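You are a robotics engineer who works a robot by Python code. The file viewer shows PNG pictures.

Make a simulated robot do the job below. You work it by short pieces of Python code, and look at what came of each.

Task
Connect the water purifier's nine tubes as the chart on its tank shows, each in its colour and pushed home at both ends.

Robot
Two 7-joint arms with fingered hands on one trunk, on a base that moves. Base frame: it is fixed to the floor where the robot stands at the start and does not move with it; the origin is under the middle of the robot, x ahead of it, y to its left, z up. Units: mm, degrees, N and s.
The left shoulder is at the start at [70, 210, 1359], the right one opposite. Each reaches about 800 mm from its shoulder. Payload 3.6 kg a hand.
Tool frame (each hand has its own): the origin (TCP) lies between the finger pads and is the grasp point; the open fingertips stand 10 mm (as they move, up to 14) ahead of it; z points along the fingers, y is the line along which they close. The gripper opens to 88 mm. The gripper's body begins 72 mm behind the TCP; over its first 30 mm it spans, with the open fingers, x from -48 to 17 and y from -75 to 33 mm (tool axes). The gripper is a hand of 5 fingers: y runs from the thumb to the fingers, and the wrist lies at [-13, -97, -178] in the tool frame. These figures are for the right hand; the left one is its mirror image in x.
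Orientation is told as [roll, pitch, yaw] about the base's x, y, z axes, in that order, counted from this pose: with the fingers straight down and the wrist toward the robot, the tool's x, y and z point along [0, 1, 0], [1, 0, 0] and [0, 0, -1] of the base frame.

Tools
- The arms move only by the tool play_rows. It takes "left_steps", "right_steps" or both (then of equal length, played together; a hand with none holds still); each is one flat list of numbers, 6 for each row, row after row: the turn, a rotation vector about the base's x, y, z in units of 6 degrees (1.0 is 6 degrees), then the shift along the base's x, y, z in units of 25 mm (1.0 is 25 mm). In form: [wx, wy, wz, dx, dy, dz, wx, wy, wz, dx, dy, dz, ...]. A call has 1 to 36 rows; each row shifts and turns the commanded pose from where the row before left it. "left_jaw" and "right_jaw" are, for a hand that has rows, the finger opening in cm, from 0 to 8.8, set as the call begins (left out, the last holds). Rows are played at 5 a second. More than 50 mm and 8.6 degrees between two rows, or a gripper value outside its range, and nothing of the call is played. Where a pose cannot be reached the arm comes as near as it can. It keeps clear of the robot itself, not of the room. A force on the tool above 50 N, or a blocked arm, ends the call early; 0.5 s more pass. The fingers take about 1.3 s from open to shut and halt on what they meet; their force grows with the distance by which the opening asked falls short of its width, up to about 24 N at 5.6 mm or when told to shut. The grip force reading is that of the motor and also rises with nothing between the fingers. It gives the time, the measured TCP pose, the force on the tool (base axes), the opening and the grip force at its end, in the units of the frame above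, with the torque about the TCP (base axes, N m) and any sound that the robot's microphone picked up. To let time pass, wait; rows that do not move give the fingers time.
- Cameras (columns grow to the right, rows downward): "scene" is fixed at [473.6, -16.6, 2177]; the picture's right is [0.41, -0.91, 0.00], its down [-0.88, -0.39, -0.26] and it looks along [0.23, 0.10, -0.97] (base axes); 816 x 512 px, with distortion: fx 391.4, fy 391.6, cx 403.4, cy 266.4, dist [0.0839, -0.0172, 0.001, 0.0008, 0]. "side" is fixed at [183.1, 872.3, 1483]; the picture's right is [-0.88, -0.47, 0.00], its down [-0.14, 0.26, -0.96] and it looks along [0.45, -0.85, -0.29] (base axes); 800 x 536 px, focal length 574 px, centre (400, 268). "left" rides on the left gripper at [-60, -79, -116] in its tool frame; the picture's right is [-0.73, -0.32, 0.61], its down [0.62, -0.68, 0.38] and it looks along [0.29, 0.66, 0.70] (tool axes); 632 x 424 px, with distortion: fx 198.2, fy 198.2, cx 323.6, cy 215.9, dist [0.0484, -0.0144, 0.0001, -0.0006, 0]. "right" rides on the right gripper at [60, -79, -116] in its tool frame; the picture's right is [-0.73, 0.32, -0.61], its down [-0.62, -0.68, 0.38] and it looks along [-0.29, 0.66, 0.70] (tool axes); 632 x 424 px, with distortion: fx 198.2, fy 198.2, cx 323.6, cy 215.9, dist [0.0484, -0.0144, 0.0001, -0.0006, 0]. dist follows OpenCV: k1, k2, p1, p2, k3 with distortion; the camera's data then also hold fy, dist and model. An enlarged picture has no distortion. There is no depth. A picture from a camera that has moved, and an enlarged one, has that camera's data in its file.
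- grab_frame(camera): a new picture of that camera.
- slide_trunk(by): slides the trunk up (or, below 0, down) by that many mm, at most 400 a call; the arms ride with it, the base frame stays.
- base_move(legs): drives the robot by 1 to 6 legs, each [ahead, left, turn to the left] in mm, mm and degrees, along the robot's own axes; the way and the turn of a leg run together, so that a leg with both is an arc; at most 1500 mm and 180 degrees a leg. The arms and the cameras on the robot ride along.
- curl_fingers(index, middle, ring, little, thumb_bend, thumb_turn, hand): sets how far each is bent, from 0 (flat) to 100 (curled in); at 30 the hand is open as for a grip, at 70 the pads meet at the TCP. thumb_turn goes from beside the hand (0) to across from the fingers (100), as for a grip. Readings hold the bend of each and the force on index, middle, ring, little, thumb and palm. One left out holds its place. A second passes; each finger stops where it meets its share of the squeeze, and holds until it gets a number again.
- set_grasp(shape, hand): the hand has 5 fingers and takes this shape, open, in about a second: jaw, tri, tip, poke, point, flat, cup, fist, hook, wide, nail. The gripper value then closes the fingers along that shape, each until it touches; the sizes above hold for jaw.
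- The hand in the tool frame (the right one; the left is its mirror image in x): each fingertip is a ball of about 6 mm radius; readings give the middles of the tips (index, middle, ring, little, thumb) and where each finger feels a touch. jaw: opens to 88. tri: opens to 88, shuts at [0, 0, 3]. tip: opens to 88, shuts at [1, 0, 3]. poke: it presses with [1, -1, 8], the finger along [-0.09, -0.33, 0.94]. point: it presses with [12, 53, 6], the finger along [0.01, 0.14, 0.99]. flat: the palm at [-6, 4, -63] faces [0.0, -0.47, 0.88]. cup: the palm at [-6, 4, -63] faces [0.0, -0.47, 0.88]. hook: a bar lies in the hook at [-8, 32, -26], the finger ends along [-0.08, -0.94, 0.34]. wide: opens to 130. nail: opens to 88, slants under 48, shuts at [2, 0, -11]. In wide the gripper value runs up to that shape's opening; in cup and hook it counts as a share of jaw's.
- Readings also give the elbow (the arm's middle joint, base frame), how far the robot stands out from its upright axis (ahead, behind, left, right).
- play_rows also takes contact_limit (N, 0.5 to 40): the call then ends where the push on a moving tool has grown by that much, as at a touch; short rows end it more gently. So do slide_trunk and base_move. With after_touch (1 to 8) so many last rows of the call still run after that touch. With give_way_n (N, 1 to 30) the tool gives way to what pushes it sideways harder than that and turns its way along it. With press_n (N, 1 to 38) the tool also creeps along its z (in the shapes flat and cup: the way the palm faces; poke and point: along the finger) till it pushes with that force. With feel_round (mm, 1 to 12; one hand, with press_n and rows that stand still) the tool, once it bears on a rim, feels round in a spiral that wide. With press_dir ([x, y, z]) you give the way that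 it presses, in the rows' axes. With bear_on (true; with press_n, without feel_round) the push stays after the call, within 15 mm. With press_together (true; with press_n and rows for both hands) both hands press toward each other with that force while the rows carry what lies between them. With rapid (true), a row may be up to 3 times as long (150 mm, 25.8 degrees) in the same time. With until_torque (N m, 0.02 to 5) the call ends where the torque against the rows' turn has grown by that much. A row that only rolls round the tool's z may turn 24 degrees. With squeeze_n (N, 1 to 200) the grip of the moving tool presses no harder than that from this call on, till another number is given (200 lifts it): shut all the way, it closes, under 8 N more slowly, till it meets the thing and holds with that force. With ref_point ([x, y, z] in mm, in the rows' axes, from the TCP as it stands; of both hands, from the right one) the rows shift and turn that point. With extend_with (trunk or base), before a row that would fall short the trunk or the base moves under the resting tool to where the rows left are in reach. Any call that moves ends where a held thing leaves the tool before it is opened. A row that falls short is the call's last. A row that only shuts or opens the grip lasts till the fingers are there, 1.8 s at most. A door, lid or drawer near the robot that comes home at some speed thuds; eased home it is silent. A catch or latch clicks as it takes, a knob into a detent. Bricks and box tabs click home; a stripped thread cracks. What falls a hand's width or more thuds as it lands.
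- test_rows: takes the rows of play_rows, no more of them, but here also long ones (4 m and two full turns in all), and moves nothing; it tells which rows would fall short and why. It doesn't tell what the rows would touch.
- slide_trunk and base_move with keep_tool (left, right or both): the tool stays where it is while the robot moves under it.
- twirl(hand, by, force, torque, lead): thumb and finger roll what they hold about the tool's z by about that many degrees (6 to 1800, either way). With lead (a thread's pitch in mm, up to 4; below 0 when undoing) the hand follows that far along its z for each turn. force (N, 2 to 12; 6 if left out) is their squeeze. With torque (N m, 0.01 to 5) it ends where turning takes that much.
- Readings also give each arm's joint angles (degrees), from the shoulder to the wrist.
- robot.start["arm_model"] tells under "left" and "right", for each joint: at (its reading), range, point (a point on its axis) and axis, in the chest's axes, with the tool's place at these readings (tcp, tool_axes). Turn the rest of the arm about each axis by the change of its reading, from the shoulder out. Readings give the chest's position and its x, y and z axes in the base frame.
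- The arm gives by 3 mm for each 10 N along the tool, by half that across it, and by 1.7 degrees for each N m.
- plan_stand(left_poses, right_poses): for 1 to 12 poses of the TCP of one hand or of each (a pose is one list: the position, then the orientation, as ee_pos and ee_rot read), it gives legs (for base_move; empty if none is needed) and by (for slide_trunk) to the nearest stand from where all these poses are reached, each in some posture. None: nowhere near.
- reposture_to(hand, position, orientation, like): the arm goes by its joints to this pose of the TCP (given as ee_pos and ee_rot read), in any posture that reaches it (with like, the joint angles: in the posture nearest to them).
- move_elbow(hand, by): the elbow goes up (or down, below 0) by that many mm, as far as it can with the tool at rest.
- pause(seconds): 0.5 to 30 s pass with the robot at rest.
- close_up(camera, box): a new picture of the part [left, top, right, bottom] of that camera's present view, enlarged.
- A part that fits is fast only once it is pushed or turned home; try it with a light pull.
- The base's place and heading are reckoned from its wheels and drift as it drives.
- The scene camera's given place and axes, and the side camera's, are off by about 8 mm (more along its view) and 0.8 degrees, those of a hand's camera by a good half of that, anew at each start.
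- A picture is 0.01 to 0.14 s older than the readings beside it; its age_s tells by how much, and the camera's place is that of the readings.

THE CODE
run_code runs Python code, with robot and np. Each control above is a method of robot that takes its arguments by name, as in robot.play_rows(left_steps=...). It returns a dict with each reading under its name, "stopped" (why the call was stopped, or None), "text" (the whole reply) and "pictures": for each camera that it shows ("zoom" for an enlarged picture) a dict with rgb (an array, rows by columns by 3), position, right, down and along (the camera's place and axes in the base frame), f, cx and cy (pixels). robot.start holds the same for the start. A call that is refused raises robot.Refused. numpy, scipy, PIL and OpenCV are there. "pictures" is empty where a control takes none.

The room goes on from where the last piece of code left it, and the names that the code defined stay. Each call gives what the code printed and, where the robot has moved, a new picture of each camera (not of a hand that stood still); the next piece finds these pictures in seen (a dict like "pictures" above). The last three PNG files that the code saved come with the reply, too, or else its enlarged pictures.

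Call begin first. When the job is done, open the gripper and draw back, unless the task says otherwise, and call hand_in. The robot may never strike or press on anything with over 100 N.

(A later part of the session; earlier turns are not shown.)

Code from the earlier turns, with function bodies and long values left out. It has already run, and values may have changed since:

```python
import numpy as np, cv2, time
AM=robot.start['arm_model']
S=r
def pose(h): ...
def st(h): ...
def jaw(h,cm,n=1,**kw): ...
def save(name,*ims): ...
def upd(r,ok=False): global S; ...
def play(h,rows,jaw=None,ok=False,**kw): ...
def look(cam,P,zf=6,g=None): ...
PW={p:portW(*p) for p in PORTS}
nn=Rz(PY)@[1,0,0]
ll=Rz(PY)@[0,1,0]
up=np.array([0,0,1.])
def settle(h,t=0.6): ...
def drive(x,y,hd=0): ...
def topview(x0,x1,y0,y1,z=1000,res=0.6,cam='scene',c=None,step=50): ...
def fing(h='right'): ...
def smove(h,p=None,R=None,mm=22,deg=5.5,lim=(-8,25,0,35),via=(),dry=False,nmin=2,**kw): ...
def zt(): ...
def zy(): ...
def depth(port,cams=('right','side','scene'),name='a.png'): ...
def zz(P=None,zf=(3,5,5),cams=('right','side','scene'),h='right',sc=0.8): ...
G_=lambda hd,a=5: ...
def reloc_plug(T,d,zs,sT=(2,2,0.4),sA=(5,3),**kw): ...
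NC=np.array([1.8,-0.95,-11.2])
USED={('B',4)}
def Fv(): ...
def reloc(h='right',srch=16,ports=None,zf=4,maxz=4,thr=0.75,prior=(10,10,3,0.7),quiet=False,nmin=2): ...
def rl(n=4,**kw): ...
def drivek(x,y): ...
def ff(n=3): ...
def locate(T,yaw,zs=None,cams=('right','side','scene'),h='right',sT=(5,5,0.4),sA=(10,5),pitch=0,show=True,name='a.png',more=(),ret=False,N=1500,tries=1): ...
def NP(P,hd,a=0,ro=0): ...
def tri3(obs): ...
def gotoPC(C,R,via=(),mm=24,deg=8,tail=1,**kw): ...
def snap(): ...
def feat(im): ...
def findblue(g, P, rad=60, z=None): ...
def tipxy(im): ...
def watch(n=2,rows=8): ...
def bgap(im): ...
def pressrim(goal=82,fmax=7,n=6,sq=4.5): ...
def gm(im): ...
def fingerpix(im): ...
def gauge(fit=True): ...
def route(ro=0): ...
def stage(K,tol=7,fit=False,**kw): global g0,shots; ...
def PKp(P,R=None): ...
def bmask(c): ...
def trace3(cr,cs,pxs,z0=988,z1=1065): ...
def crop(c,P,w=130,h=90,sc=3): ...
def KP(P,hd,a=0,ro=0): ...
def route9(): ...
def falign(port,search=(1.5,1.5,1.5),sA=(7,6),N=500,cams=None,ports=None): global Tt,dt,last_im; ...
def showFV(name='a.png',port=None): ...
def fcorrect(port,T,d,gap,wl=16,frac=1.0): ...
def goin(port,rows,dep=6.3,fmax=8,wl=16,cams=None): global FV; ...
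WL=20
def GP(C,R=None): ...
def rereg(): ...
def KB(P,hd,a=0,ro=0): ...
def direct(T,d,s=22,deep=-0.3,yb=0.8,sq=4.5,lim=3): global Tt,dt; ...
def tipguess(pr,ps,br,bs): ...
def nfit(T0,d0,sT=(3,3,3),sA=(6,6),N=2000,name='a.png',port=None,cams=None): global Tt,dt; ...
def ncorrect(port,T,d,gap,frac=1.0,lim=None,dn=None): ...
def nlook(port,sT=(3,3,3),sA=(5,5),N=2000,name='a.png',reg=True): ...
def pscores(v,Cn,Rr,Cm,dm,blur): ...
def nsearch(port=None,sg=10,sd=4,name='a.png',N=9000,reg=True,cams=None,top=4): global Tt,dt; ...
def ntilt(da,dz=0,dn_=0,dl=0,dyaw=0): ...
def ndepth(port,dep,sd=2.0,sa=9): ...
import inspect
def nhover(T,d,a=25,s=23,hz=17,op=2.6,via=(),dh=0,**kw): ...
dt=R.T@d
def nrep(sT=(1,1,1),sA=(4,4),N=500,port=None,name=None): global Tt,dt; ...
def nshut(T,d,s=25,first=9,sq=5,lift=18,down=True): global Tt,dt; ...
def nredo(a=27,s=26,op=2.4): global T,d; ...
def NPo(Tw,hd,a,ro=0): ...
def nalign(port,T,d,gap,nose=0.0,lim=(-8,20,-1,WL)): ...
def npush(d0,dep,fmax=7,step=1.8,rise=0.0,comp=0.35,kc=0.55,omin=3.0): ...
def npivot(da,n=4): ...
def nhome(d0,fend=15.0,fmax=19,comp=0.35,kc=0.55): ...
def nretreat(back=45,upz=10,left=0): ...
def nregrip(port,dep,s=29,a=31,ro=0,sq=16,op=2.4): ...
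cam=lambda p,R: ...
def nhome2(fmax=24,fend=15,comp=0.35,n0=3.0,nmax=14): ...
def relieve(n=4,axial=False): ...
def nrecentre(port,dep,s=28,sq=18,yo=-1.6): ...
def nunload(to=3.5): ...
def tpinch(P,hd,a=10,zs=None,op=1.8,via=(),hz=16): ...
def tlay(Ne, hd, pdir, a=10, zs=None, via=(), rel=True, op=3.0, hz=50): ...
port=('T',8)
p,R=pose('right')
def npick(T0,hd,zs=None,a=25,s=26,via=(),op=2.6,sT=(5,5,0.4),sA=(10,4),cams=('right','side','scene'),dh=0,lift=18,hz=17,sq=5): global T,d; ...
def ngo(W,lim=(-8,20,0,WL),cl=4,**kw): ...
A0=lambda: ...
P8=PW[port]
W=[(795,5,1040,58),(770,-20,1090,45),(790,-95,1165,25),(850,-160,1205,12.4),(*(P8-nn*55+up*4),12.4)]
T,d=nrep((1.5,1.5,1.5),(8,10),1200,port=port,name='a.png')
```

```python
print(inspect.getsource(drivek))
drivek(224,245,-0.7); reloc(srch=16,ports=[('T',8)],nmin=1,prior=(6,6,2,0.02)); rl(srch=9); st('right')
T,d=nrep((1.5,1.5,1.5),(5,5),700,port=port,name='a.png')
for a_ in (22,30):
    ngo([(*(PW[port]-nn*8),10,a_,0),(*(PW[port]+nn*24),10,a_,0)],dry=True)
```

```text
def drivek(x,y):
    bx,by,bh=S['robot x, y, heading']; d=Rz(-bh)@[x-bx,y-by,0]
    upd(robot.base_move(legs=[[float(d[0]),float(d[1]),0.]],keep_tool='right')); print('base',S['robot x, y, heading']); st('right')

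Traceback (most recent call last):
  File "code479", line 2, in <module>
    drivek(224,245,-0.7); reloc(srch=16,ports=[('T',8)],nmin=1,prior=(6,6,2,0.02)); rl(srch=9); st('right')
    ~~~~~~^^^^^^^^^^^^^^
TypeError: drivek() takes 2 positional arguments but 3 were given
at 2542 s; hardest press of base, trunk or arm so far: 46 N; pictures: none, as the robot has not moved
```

```python
drivek(224,245); reloc(srch=16,ports=[('T',8)],nmin=1,prior=(6,6,2,0.02)); rl(srch=9)
T,d=nrep((1.5,1.5,1.5),(5,5),700,port=port,name='a.png')
for a_ in (22,30):
    ngo([(*(PW[port]-nn*8),10,a_,0),(*(PW[port]+nn*24),10,a_,0)],dry=True)
```

```text
base [226.2, 241.1, -0.6]
right t 2544.7 p [911.3, -153.6, 1184.0] rot [24.8, 0.3, -77.4] F [-0.1, 0.1, 0.4] M [0.02, 0.0, -0.01] open 8.4 grip 7.1 
   q [70.6, 42.8, -66.2, 69.1, 31.9, -79.9, 110.3] elbow [526.5, -159.4, 1331.1]
reloc [('T8', 0.97)] change [ 1.34 -0.76  0.14  0.  ] rms 0.00
reloc [('T8', 0.96)] change [ 0.    0.02 -0.01  0.  ] rms 0.00
  t2544.7 s 25.6 out 2.3 y 1.4 a 22.0 skew -3.1 | I [  2.5   9.3 -11.2] T [  2.5 -12.7 -11.9] I 5.9 M 0.0 T 5.8 o 8.4
     gap 55.4 left 2.00 up 5.31 nose left 3.5 up 2.8
rows 6 clear [195.45 253.52  -5.63  73.25] margin 2 [ 83.17  10.56 -68.71   6.8   33.32 -59.65  93.98] [ 599.25   -4.2  1371.89] right hand would fall short: row 6 (row 6: the arm is stretched; short by 8.0 mm and 0.0 degrees; no clear posture reaches the last pose from here; it does with the base 100.0 mm ahead and 0.0 to the left; it does with the tool turned by [5.0, -30.0, 0.0] degrees about the base axes; with extend_with the robot looks for a place from which the rows are in reach)
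rows 6 clear [191.88 241.35  -5.51  73.14] margin 2 [ 76.91  21.88 -66.82  30.76  28.02 -62.93 106.96] [ 582.7   -63.97 1342.18] every row is in reach
at 2545 s; hardest press of base, trunk or arm so far: 46 N; pictures: scene, left, side, a.png
```

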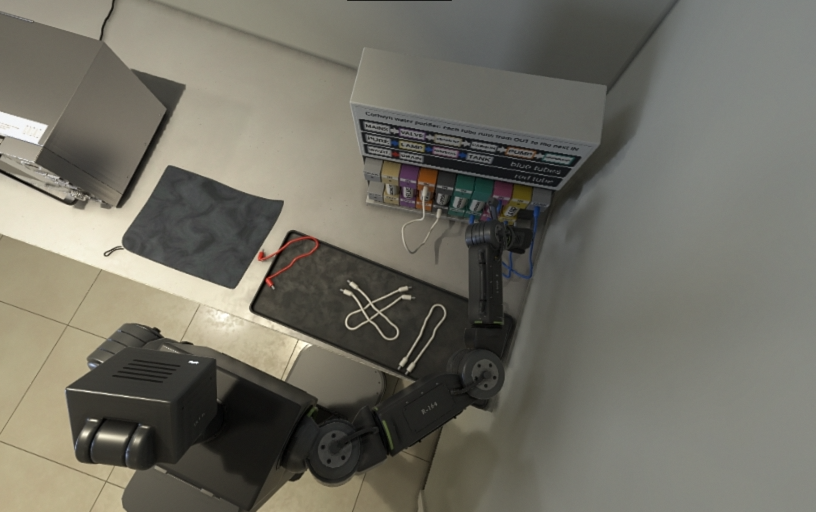

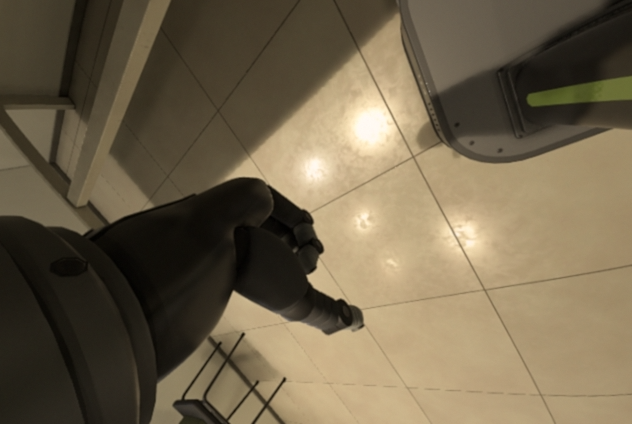

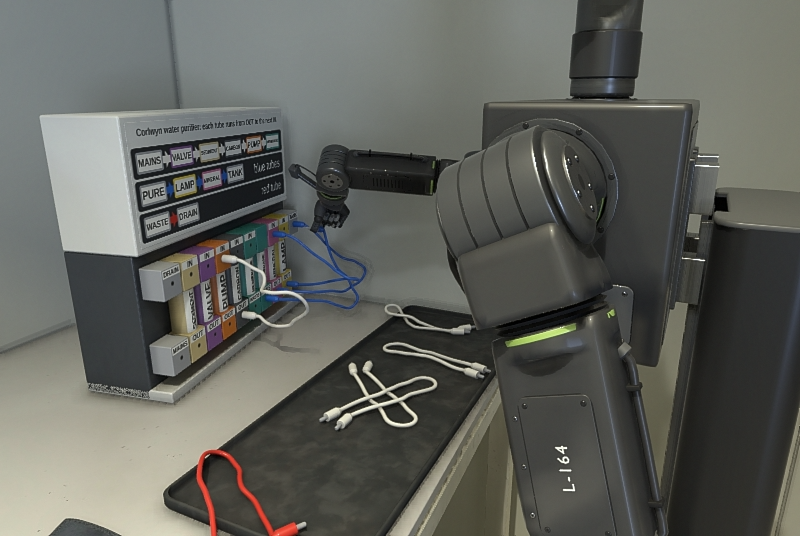

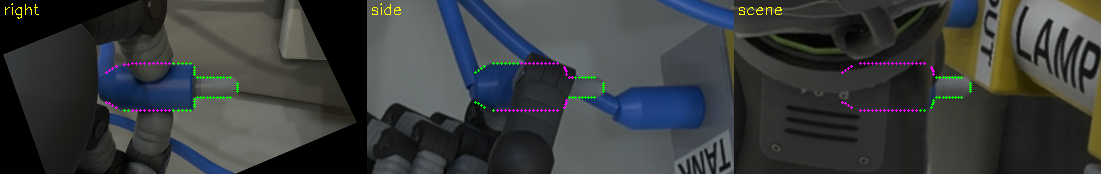

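```python
ngo([(*(PW[port]-nn*30+up*3),11,25),(*(PW[port]-nn*9),11,25)],mm=12,cl=3); rl()
T,d=nrep((1.0,1.0,1.0),(4,4),600,port=port,name='a.png'); print(Fv(),S['right_finger forces']); save('b.png',*zz(PW[port]-nn*20,zf=(2.5,6,6)))
```

```text
off target by 3.1 mm 0.2 deg [0.87 2.16 2.08]
reloc: too few holes 0
  t2547.8 s 26.5 out 3.2 y 0.1 a 21.7 skew -1.5 | I [  2.5   9.3 -11.2] T [  1.8 -11.6 -11. ] I 6.8 M 0.0 T 6.7 o 7.7
     gap 6.9 left 2.01 up 0.62 nose left 0.4 up 3.2
[-0.26 -0.15 -0.16] [6.8, 0.0, 0.1, 0.0, 6.7, 0.0]
at 2548 s; hardest press of base, trunk or arm so far: 46 N; pictures: scene, right, side, a.png, b.png
```

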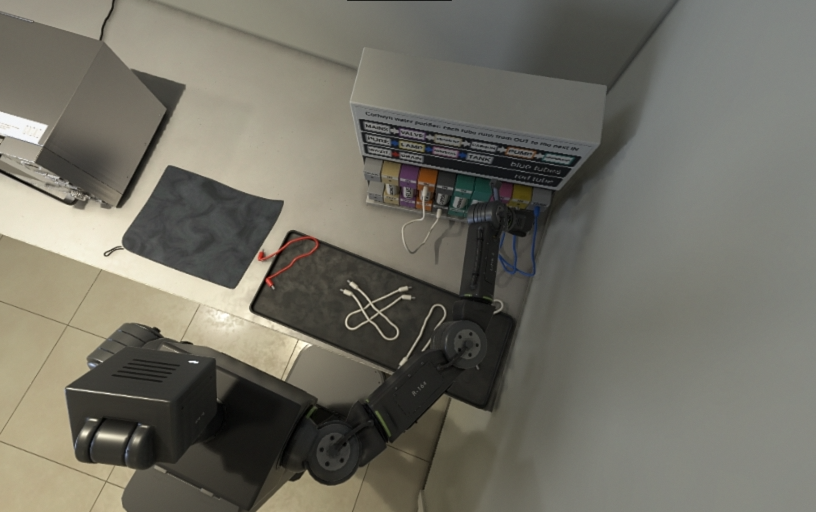

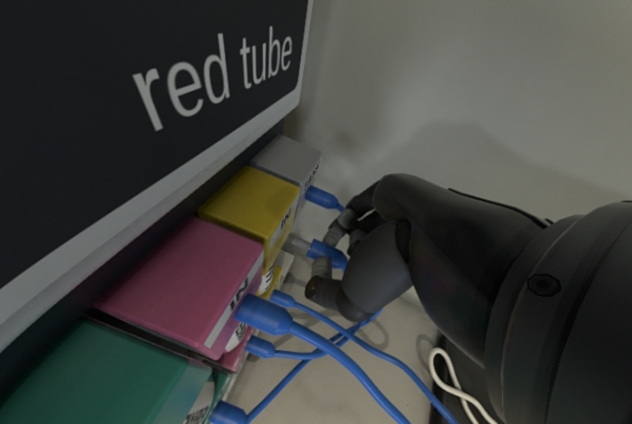

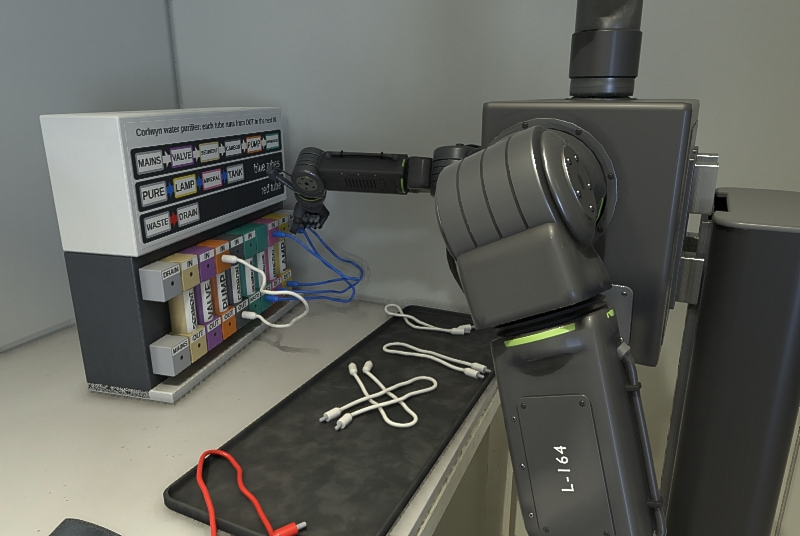

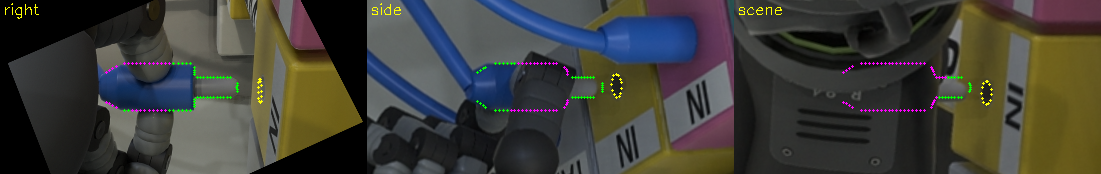

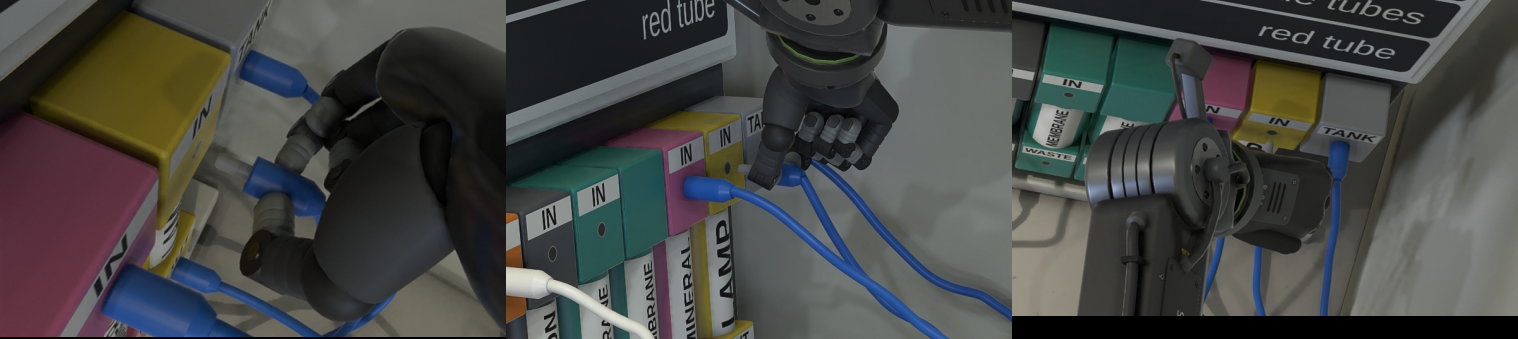

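```python
def nservo(port,T,gap=3.5,n=3,tol=0.8):
    for k in range(n):
        e=PW[port]-nn*gap-T; play('right',[[0,0,0,*(e/25)]]+[[0]*6]*3)
        T,d=nrep((0.6,0.6,0.6),(2,2),300,port=port,name='b.png'); e=T-PW[port]
        if np.hypot(e@ll,e[2])<tol: break
    return T,d
T,d=nservo(port,T); e=T-PW[port]
if np.hypot(e@ll,e[2])<1.3:
    res=npush(e@nn,6.0,rise=1.0,comp=0.0); FV=[]; T,d=ndepth(port,6,sd=1.2,sa=5); showFV('a.png',port)
```

```text
t2548.7 s 25.3 out 1.5 y 1.0 a 21.7 skew -1.5 | I [ 3.1  9.4 -9.5] T [  1.8 -11.6 -11. ] I 6.9 M 0.0 T 6.7 o 7.7
     gap 3.1 left 0.56 up -0.35 nose left 0.4 up 3.2
c1.0 e1.0 Fn 0.3 Fl -0.3 Fu -0.4 I 6.9 M 0.0 T 6.7 o 7.7
c2.8 e2.8 Fn -0.4 Fl 0.1 Fu -0.3 I 6.8 M 0.0 T 7.1 o 7.7
c4.6 e4.3 Fn -0.9 Fl 0.6 Fu -0.7 I 6.5 M 0.1 T 7.2 o 7.7
c6.4 e5.4 Fn -2.3 Fl 0.5 Fu -1.0 I 6.4 M 0.1 T 7.4 o 7.8
c8.2 e6.2 Fn -4.0 Fl 0.3 Fu -0.4 I 6.3 M 0.1 T 7.5 o 7.9
depth
  depth 3.8 left 0.2 up 0.1 nose left 7.4 up 3.5 F [-4.03  0.28 -0.44]
at 2552 s; hardest press of base, trunk or arm so far: 46 N; pictures: scene, right, side, b.png, a.png
```

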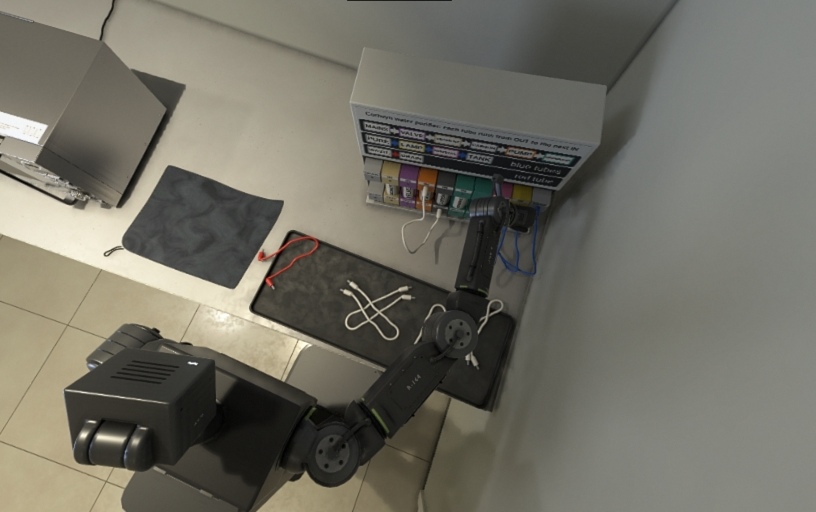

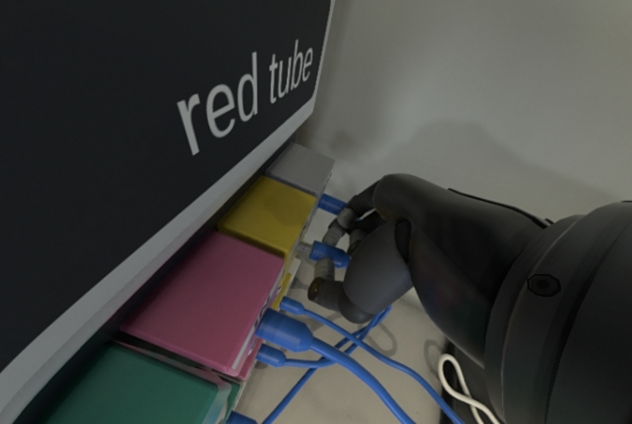

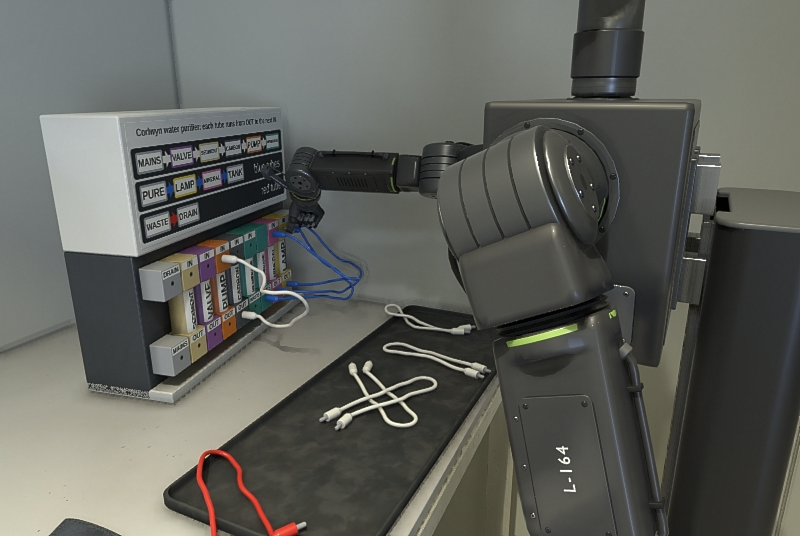

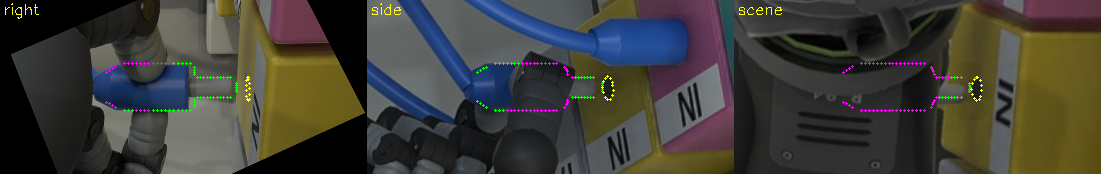

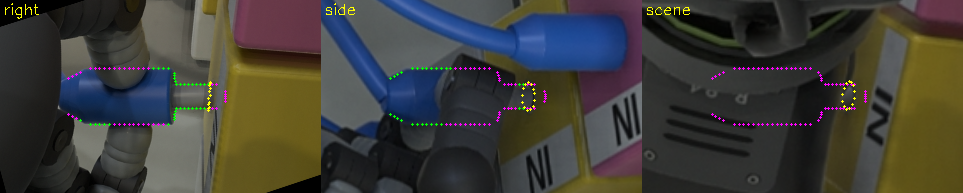

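```python
def pinchpt():
    p,R=pose('right'); ft=np.array(S['right_fingertips']); return p+R@((ft[0]+ft[4])/2)
def axoff(port,T,d):
    # where the kinematic pinch point must be for the plug to lie on the port axis
    O=pinchpt(); s=(T-O)@d; C=T-d*s; e=C-PW[port]; eo=O-PW[port]; return np.array([eo@ll-e@ll,eo[2]-e[2]])
def latfix(port,off,g=0.7,mx=1.5):
    e=pinchpt()-PW[port]; return ll*float(np.clip(g*(off[0]-e@ll),-mx,mx))+up*float(np.clip(g*(off[1]-e[2]),-mx,mx))
def npush2(port,off,fstop,step=2.0,fend=14.5,nmax=14,maxadv=99):
    O0=pinchpt(); cmd=0; log=[]; snap=False; res='far'; flat_=0
    for k in range(nmax):
        f=-Fv()[0]; r=play('right',[[0,0,0,*((nn*step+latfix(port,off))/25)]]+[[0]*6]*3,ok=True); cmd+=step; F=Fv(); e=pinchpt()-PW[port]
        sn='snap' in r['text'] or 'click' in r['text']; snap|=sn
        log.append('c%.1f n%.1f (l%.1f u%.1f) Fn %.1f Fl %.1f Fu %.1f %s%s'%(cmd,e@nn,e@ll-off[0],e[2]-off[1],*F,ff(),' SNAP' if sn else ''))
        flat_=flat_+1 if (f>9 and -F[0]-f<0.9 and not sn) else 0
        if r.get('stopped'): res='stopped'; break
        if snap and -F[0]>fend: res='home'; break
        if -F[0]>fstop: res='force'; break
        if flat_>=2: res='slipped'; break
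        if S['right_opening']<2.5: res='grip'; break
        if (pinchpt()-O0)@nn>maxadv: res='adv'; break
    if res in('force','slipped') and -Fv()[0]>12:
        r=upd(robot.pause(seconds=0.8))
        if 'snap' in r['text']: res='snapped late'
    print('\n'.join(log)); print(res,S['right_finger forces']); return res
off=axoff(port,T,d); print('off',off,(pinchpt()-PW[port])@ll)
for k in range(2): play('right',[[0,0,0,*(latfix(port,off,0.8,2)/25)]]+[[0]*6]*3,ok=True)
print(Fv()); npivot(6); play('right',[[0]*6]*3,0,squeeze_n=12)
res=npush2(port,off,6.0,step=1.6,maxadv=4); FV=[]; T,d=ndepth(port,6,sd=1.2,sa=5); showFV('a.png',port); st('right')
```

```text
off [3.37 2.72] 0.6930549980499116
[-2.88 -0.38 -0.25]
  pivot F [-1.06 -0.15 -0.75] I 6.0 M 0.1 T 5.9 o 7.8 [6.0, 0.1, 0.1, 0.0, 5.9, 0.1] tilt 31.0
c1.6 n-17.8 (l-1.1 u-0.4) Fn -1.5 Fl -0.5 Fu -0.7 I 11.2 M 0.0 T 10.5 o 6.9
c3.2 n-17.0 (l-1.2 u-1.5) Fn -4.8 Fl -0.9 Fu -1.0 I 11.9 M 0.0 T 10.8 o 6.9
c4.8 n-16.3 (l-0.2 u0.5) Fn -5.3 Fl -1.8 Fu -0.8 I 12.3 M 0.0 T 10.4 o 6.9
c6.4 n-15.2 (l0.0 u0.6) Fn -6.8 Fl -1.7 Fu -1.1 I 12.7 M 0.0 T 10.4 o 6.9
force [12.7, 0.0, 0.1, 0.1, 10.4, 0.0]
  depth 8.5 left 1.7 up -0.9 nose left -3.3 up -2.3 F [-6.85 -1.72 -1.13]
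right t 2560.2 p [976.4, -137.7, 1182.2] rot [31.1, 0.0, -79.1] F [-7.6, -3.1, -1.2] M [0.02, -0.06, -0.05] open 6.9 grip 12.4 
   q [74.9, 29.2, -68.4, 44.9, 28.9, -67.2, 111.1] elbow [565.2, -97.8, 1338.1]
at 2560 s; hardest press of base, trunk or arm so far: 46 N; pictures: scene, right, side, a.png
```

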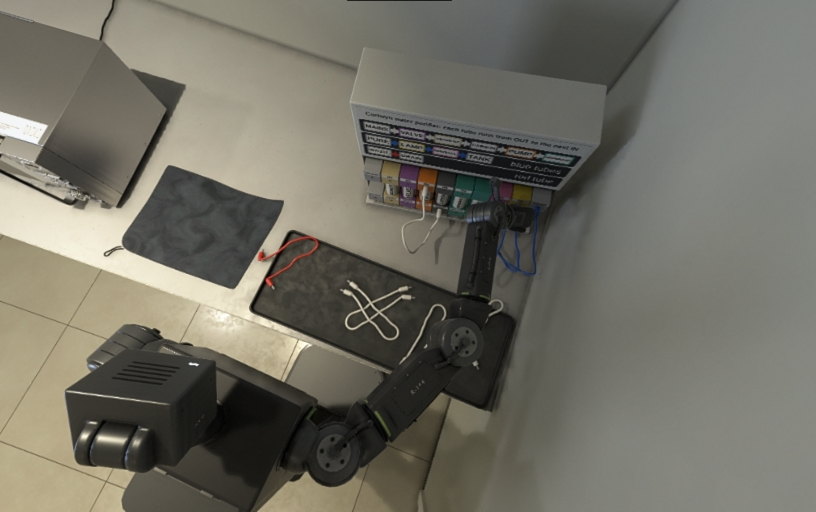

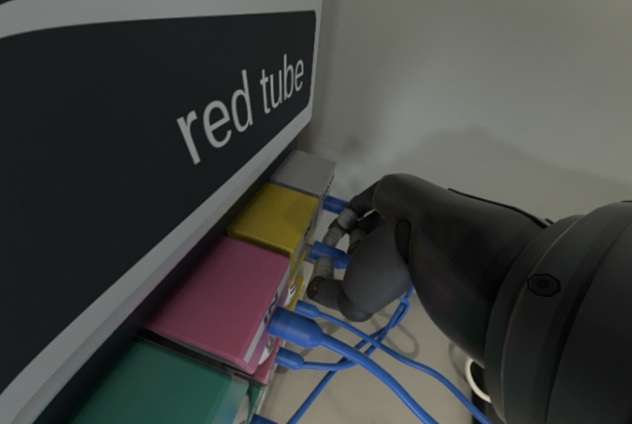

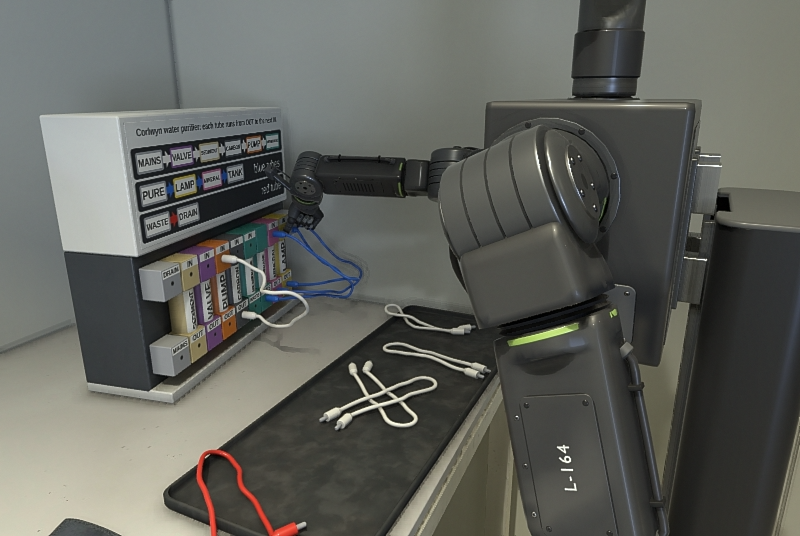

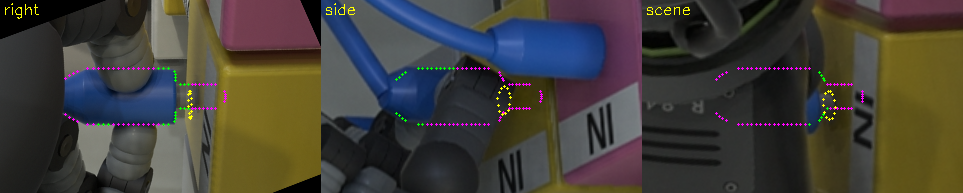

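```python
off=off-np.array([1.3,0.9]); play('right',[[0]*6]*3,0,squeeze_n=20); print(ff())
res=npush2(port,off,20,step=2.0); save('a.png',look('right',PW[port]-nn*8,9)['rgb'])
```

```text
I 19.1 M 0.0 T 17.3 o 6.5
  >> heard: snap
c2.0 n-16.5 (l1.5 u2.4) Fn -8.9 Fl -0.8 Fu -1.1 I 18.9 M 0.0 T 17.9 o 6.6
c4.0 n-13.6 (l1.3 u0.3) Fn -12.1 Fl -0.2 Fu 0.2 I 19.4 M 0.0 T 19.8 o 7.2
c6.0 n-13.3 (l-0.0 u1.1) Fn -13.9 Fl 1.7 Fu 1.1 I 19.4 M 0.0 T 21.6 o 7.2
c8.0 n-9.2 (l0.1 u0.8) Fn -11.2 Fl 1.7 Fu 1.5 I 19.2 M 0.1 T 21.6 o 7.8 SNAP
c10.0 n-8.8 (l-0.1 u1.1) Fn -15.3 Fl 2.7 Fu 0.4 I 19.2 M 0.1 T 22.6 o 7.8
home [19.2, 0.1, 0.0, 0.1, 22.6, 0.0]
at 2566 s; hardest press of base, trunk or arm so far: 46 N; pictures: scene, right, side, a.png
```

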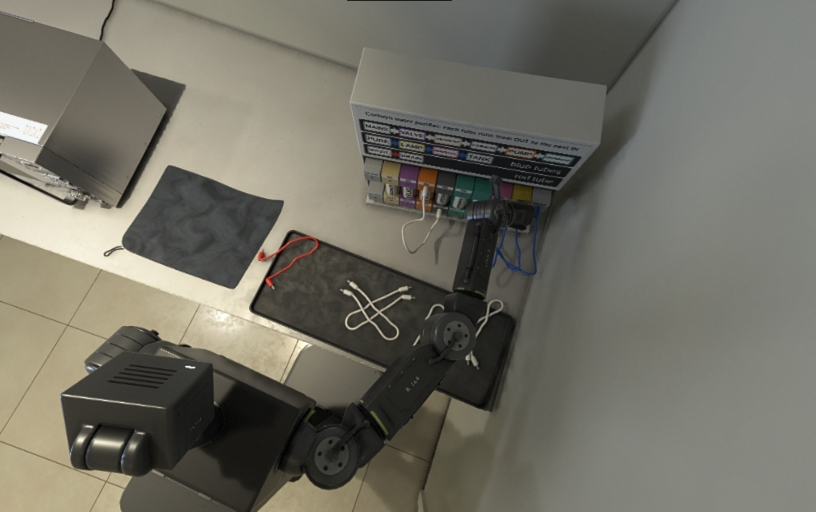

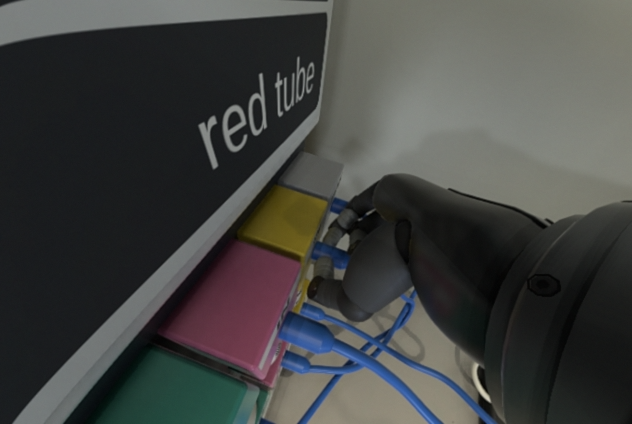

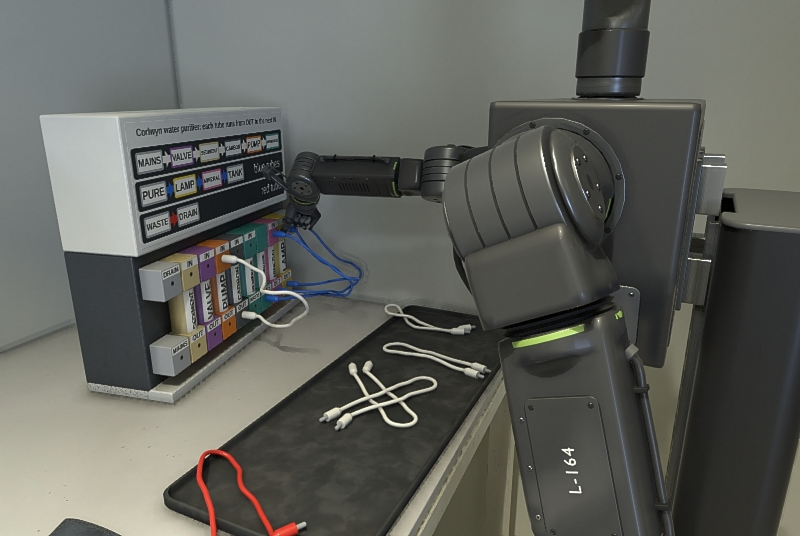

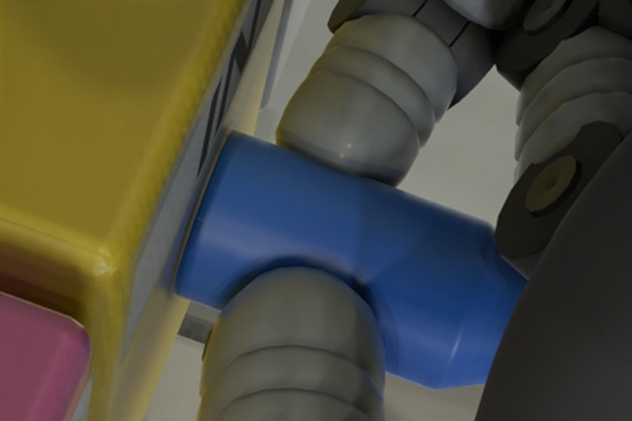

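```python
nunload(); jaw('right',2.0,4); fing(); nretreat(back=45,upz=15); USED.add(port); depth(port,name='b.png')
p,R=pose('right'); smove('right',[780,-40,1240],G_(30,20),via=[(p-nn*60+up*20,R)],contact_limit=3,ok=True); settle('right',0.5); st('right')
save('a.png',topview(420,820,-280,330,z=1000,res=0.6))
```

```text
unloaded [-1.87 -0.38  4.38]
  tips [[2.9, 16.3, -10.2], [-8.2, -3.3, -40.1], [1.5, -17.2, -11.7]] touch [[-7.9, 0.9, -19.7]] f [0.0, 3.1, 0.1, 0.1, 0.1, 0.0] open 20.4 grip 0.1 t 2570.3
  off target by 3.7 mm 0.1 deg [-1.02 -0.08 -3.6 ]
fit T [1000.71 -134.24 1188.93] d [0.97 0.24 0.02] yaw 13.6 pitch 1.1 ['right 4/5/73', 'side 39/40/71', 'scene 38/41/71']
('T', 8) depth 12.91
Traceback (most recent call last):
  File "code485", line 2, in <module>
    p,R=pose('right'); smove('right',[780,-40,1240],G_(30,20),via=[(p-nn*60+up*20,R)],contact_limit=3,ok=True); settle('right',0.5); st('right')
                       ~~~~~^^^^^^^^^^^^^^^^^^^^^^^^^^^^^^^^^^^^^^^^^^^^^^^^^^^^^^^^^^^^^^^^^^^^^^^^^^^^^^^^^^
  File "code66", line 16, in smove
    if (mn<np.array(lim)).any(): raise Halt('predicted clearance %s elbow %s'%(mn,E))
                                 ^^^^^^^^^^^^^^^^^^^^^^^^^^^^^^^^^^^^^^^^^^^^^^^^^^^^
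Halt: predicted clearance [231.92 280.85  79.25  25.27] elbow [ 481.45 -208.08 1467.59]
at 2574 s; hardest press of base, trunk or arm so far: 46 N; pictures: scene, right, side, b.png
```

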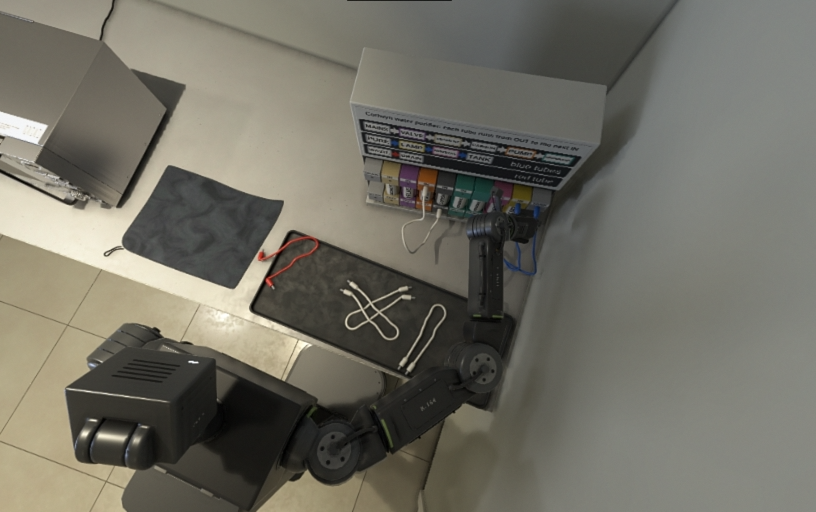

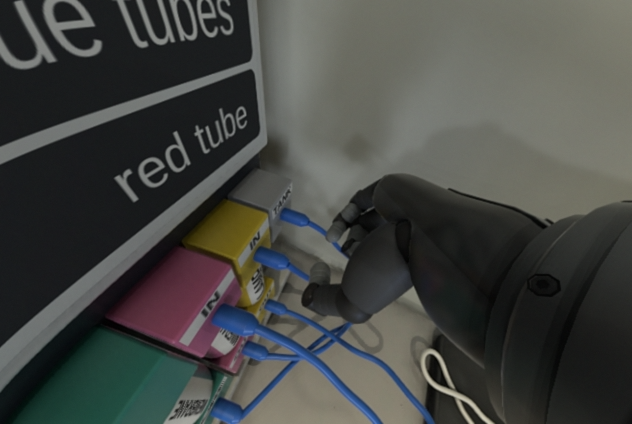

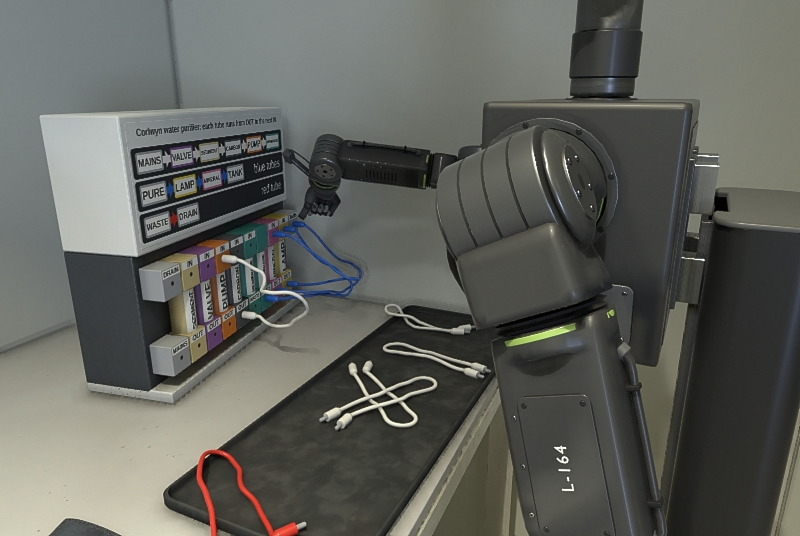

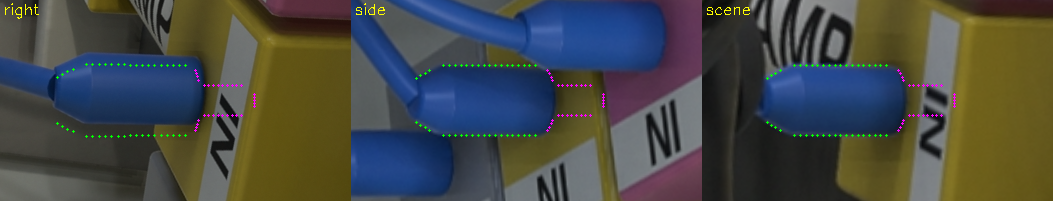

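```python
drive(196,380,-0.6)
p,R=pose('right'); smove('right',[740,160,1230],G_(50,15),via=[(p-nn*70+up*15,R)]); settle('right',0.5); rereg(); st('right')
save('a.png',topview(420,820,-280,620,z=1000,res=0.7))
```

```text
base [195.0, 377.6, -0.1]
  off target by 3.4 mm 0.1 deg [-3.  -1.5 -0.1]
reloc [('T1', 0.99), ('T2', 0.97), ('B2', 0.97), ('B3', 0.99), ('T4', 0.85), ('T5', 0.97), ('B0', 0.99), ('B1', 0.99)] change [ 1.63  0.01 -0.14 -0.01] rms 0.05
reloc [('T0', 0.99), ('T1', 0.99), ('T2', 0.98), ('T4', 0.85)] change [-0.01  0.09  0.05 -0.  ] rms 0.02
right t 2580.1 p [737.3, 158.5, 1229.6] rot [14.9, 0.2, -40.0] F [-0.1, -0.3, 0.1] M [0.01, 0.0, 0.0] open 20.9 grip 0.0 
   q [108.4, 52.4, -112.3, 117.4, 56.1, -76.5, 116.1] elbow [464.2, -62.5, 1457.1]
at 2580 s; hardest press of base, trunk or arm so far: 46 N; pictures: scene, right, left, side, a.png
```

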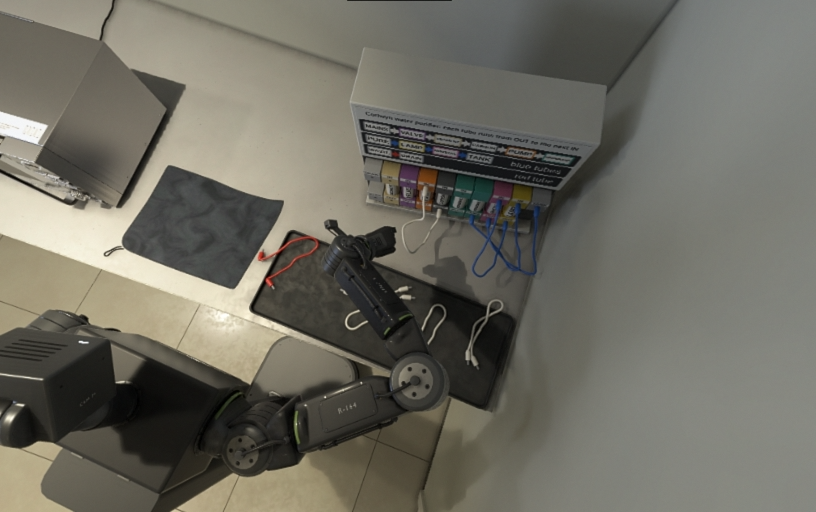

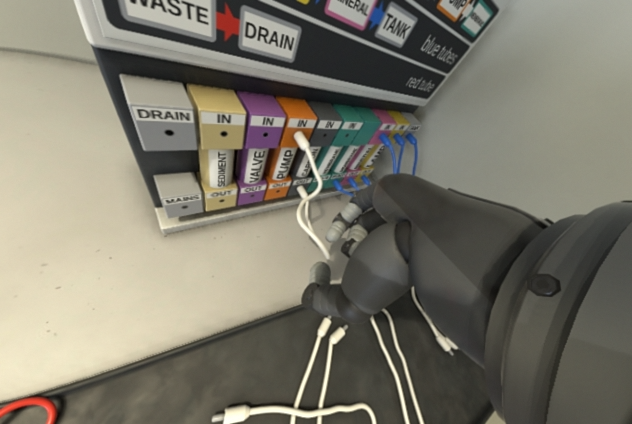

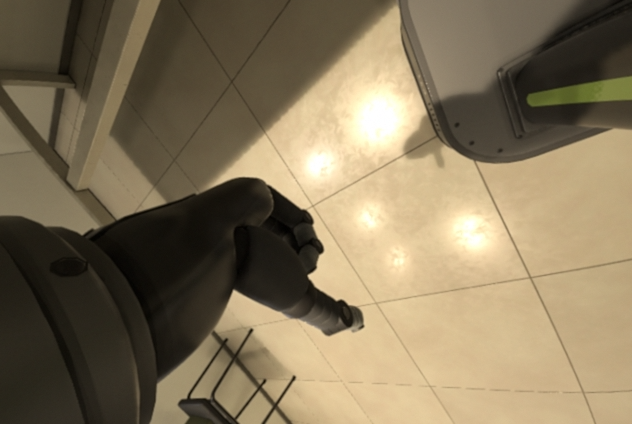

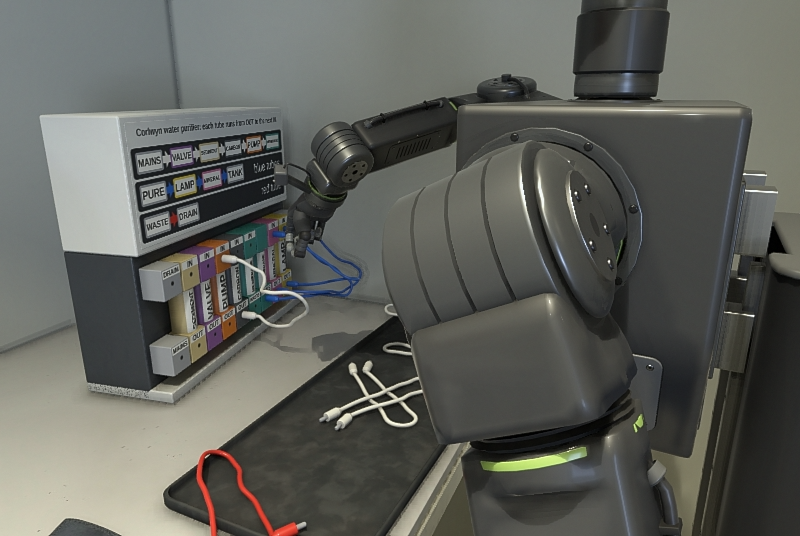

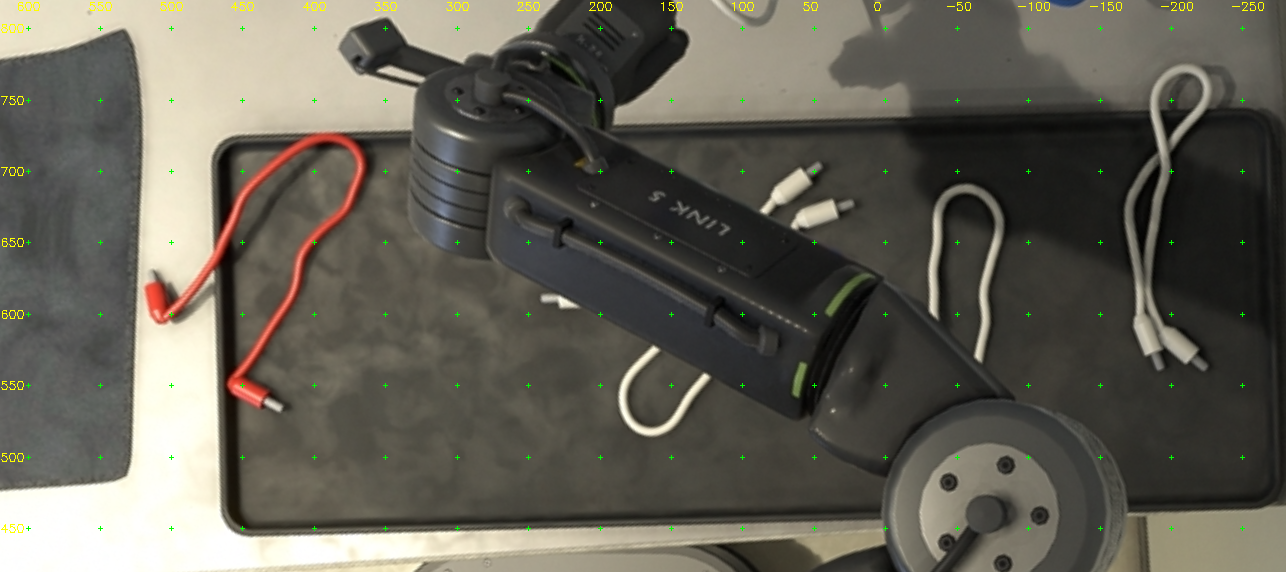

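```python
port=('B',5)
R=G_(148,8); p=np.array([596,427,zy()+60])-R@NC
smove('right',p,R,via=[([660,330,1180],G_(100,10))],dry=True)
smove('right',p,R,via=[([660,330,1180],G_(100,10))],jaw=1.8); settle('right',0.5); st('right')
save('a.png',topview(500,700,340,540,z=zy()+3,res=0.33,cam='right'))
```

```text
rows 20 clear [ 57.36 126.88 179.99 180.68] margin 5 [  90.58   18.8  -126.27  108.74   40.75  -25.44   67.18] [ 562.1    86.64 1385.09] every row is in reach
right t 2586.0 p [598.7, 427.2, 1042.1] rot [8.2, -0.1, 58.0] F [-0.2, -0.3, 0.0] M [-0.03, -0.02, -0.01] open 17.5 grip 0.0 
   q [91.3, 19.0, -126.9, 109.0, 40.3, -24.6, 68.0] elbow [561.6, 89.6, 1391.3]
at 2586 s; hardest press of base, trunk or arm so far: 46 N; pictures: scene, right, side, a.png
```

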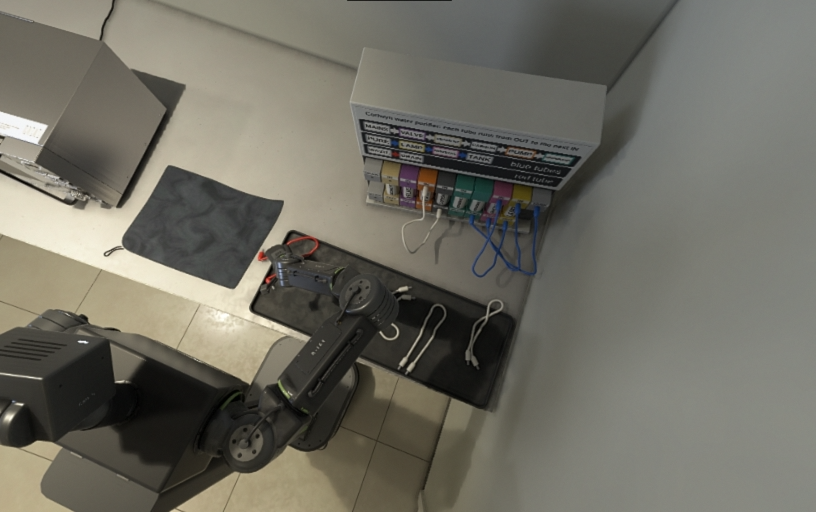

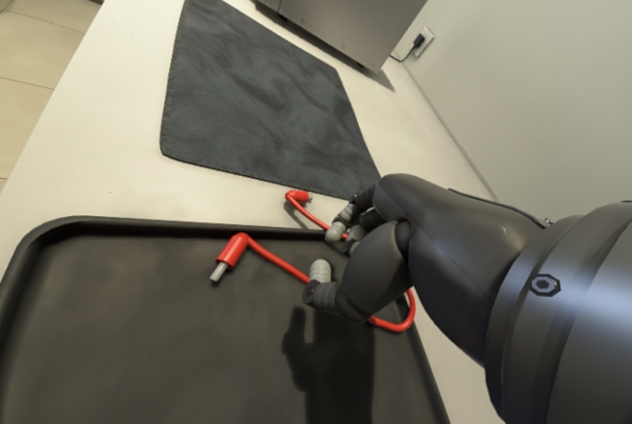

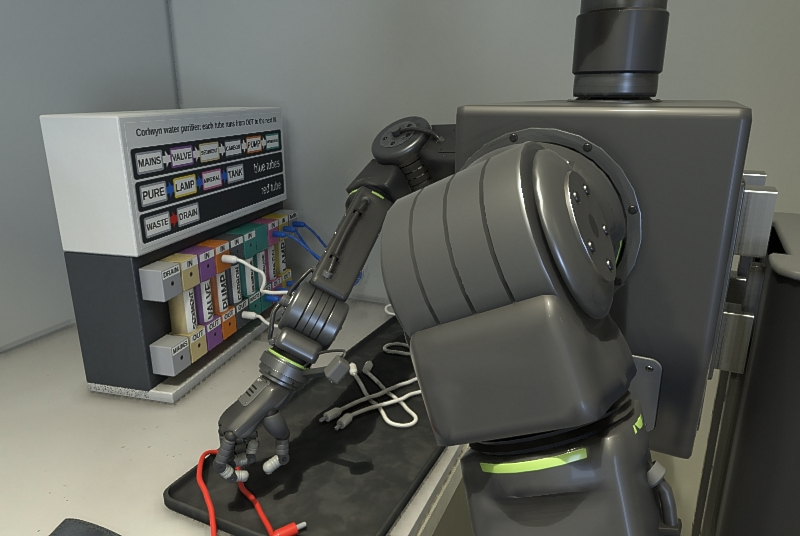

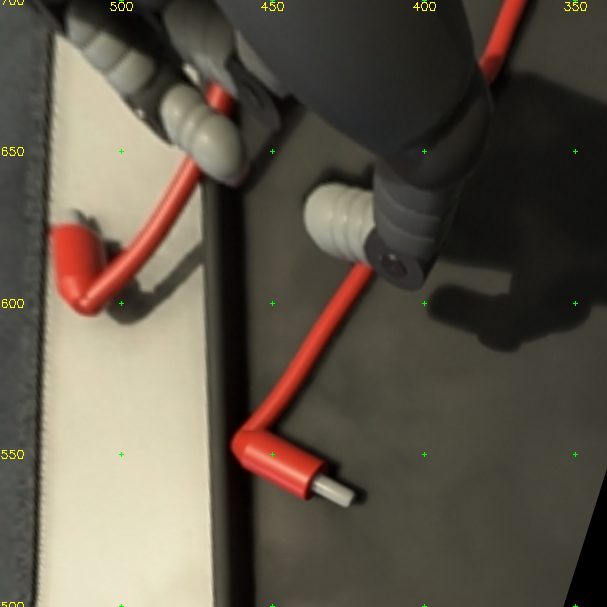

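```python
tpinch([601,425],148,a=8,zs=zy(),op=1.6)
p,R=pose('right'); smove('right',[660,330,1250],G_(100,30),via=[(p+[0,-5,50],R),(p+[15,-35,130],G_(130,18))],mm=14,contact_limit=4,ok=True); settle('right',1.0); fing(); st('right')
save('a.png',*zz(pose('right')[0]-[0,0,110],zf=(1,2,4)))
```

```text
>> stopped in row 9 (right hand): the force on the tool changed by as much as was asked; the commanded pose now lies on the row's line, as far along as the tool got
  NC [ 0.71 -0.69  1.93]
  tips [[3.4, 5.5, -10.1], [-6.6, -2.2, -47.4], [2.5, -10.5, -10.8]] touch [[-0.6, -5.2, -3.9]] f [0.0, 0.0, 0.0, 0.0, 2.3, 0.1] open 0.5 grip 4.9 t 2592.7
  tips [[4.5, 5.2, -9.9], [-7.8, -2.7, -44.7], [2.5, -10.5, -10.8]] touch [] f [0.0, 0.0, 0.0, 0.0, 0.1, 0.1] open 0.0 grip 3.1 t 2605.8
right t 2605.8 p [658.3, 328.6, 1248.6] rot [29.6, 0.4, 10.0] F [0.1, 0.1, 0.5] M [-0.01, 0.01, 0.0] open 0.0 grip 3.1 
   q [112.5, 48.9, -115.3, 127.1, 61.9, -38.9, 94.5] elbow [475.2, -49.8, 1469.0]
at 2607 s; hardest press of base, trunk or arm so far: 46 N; pictures: scene, right, side, a.png
```

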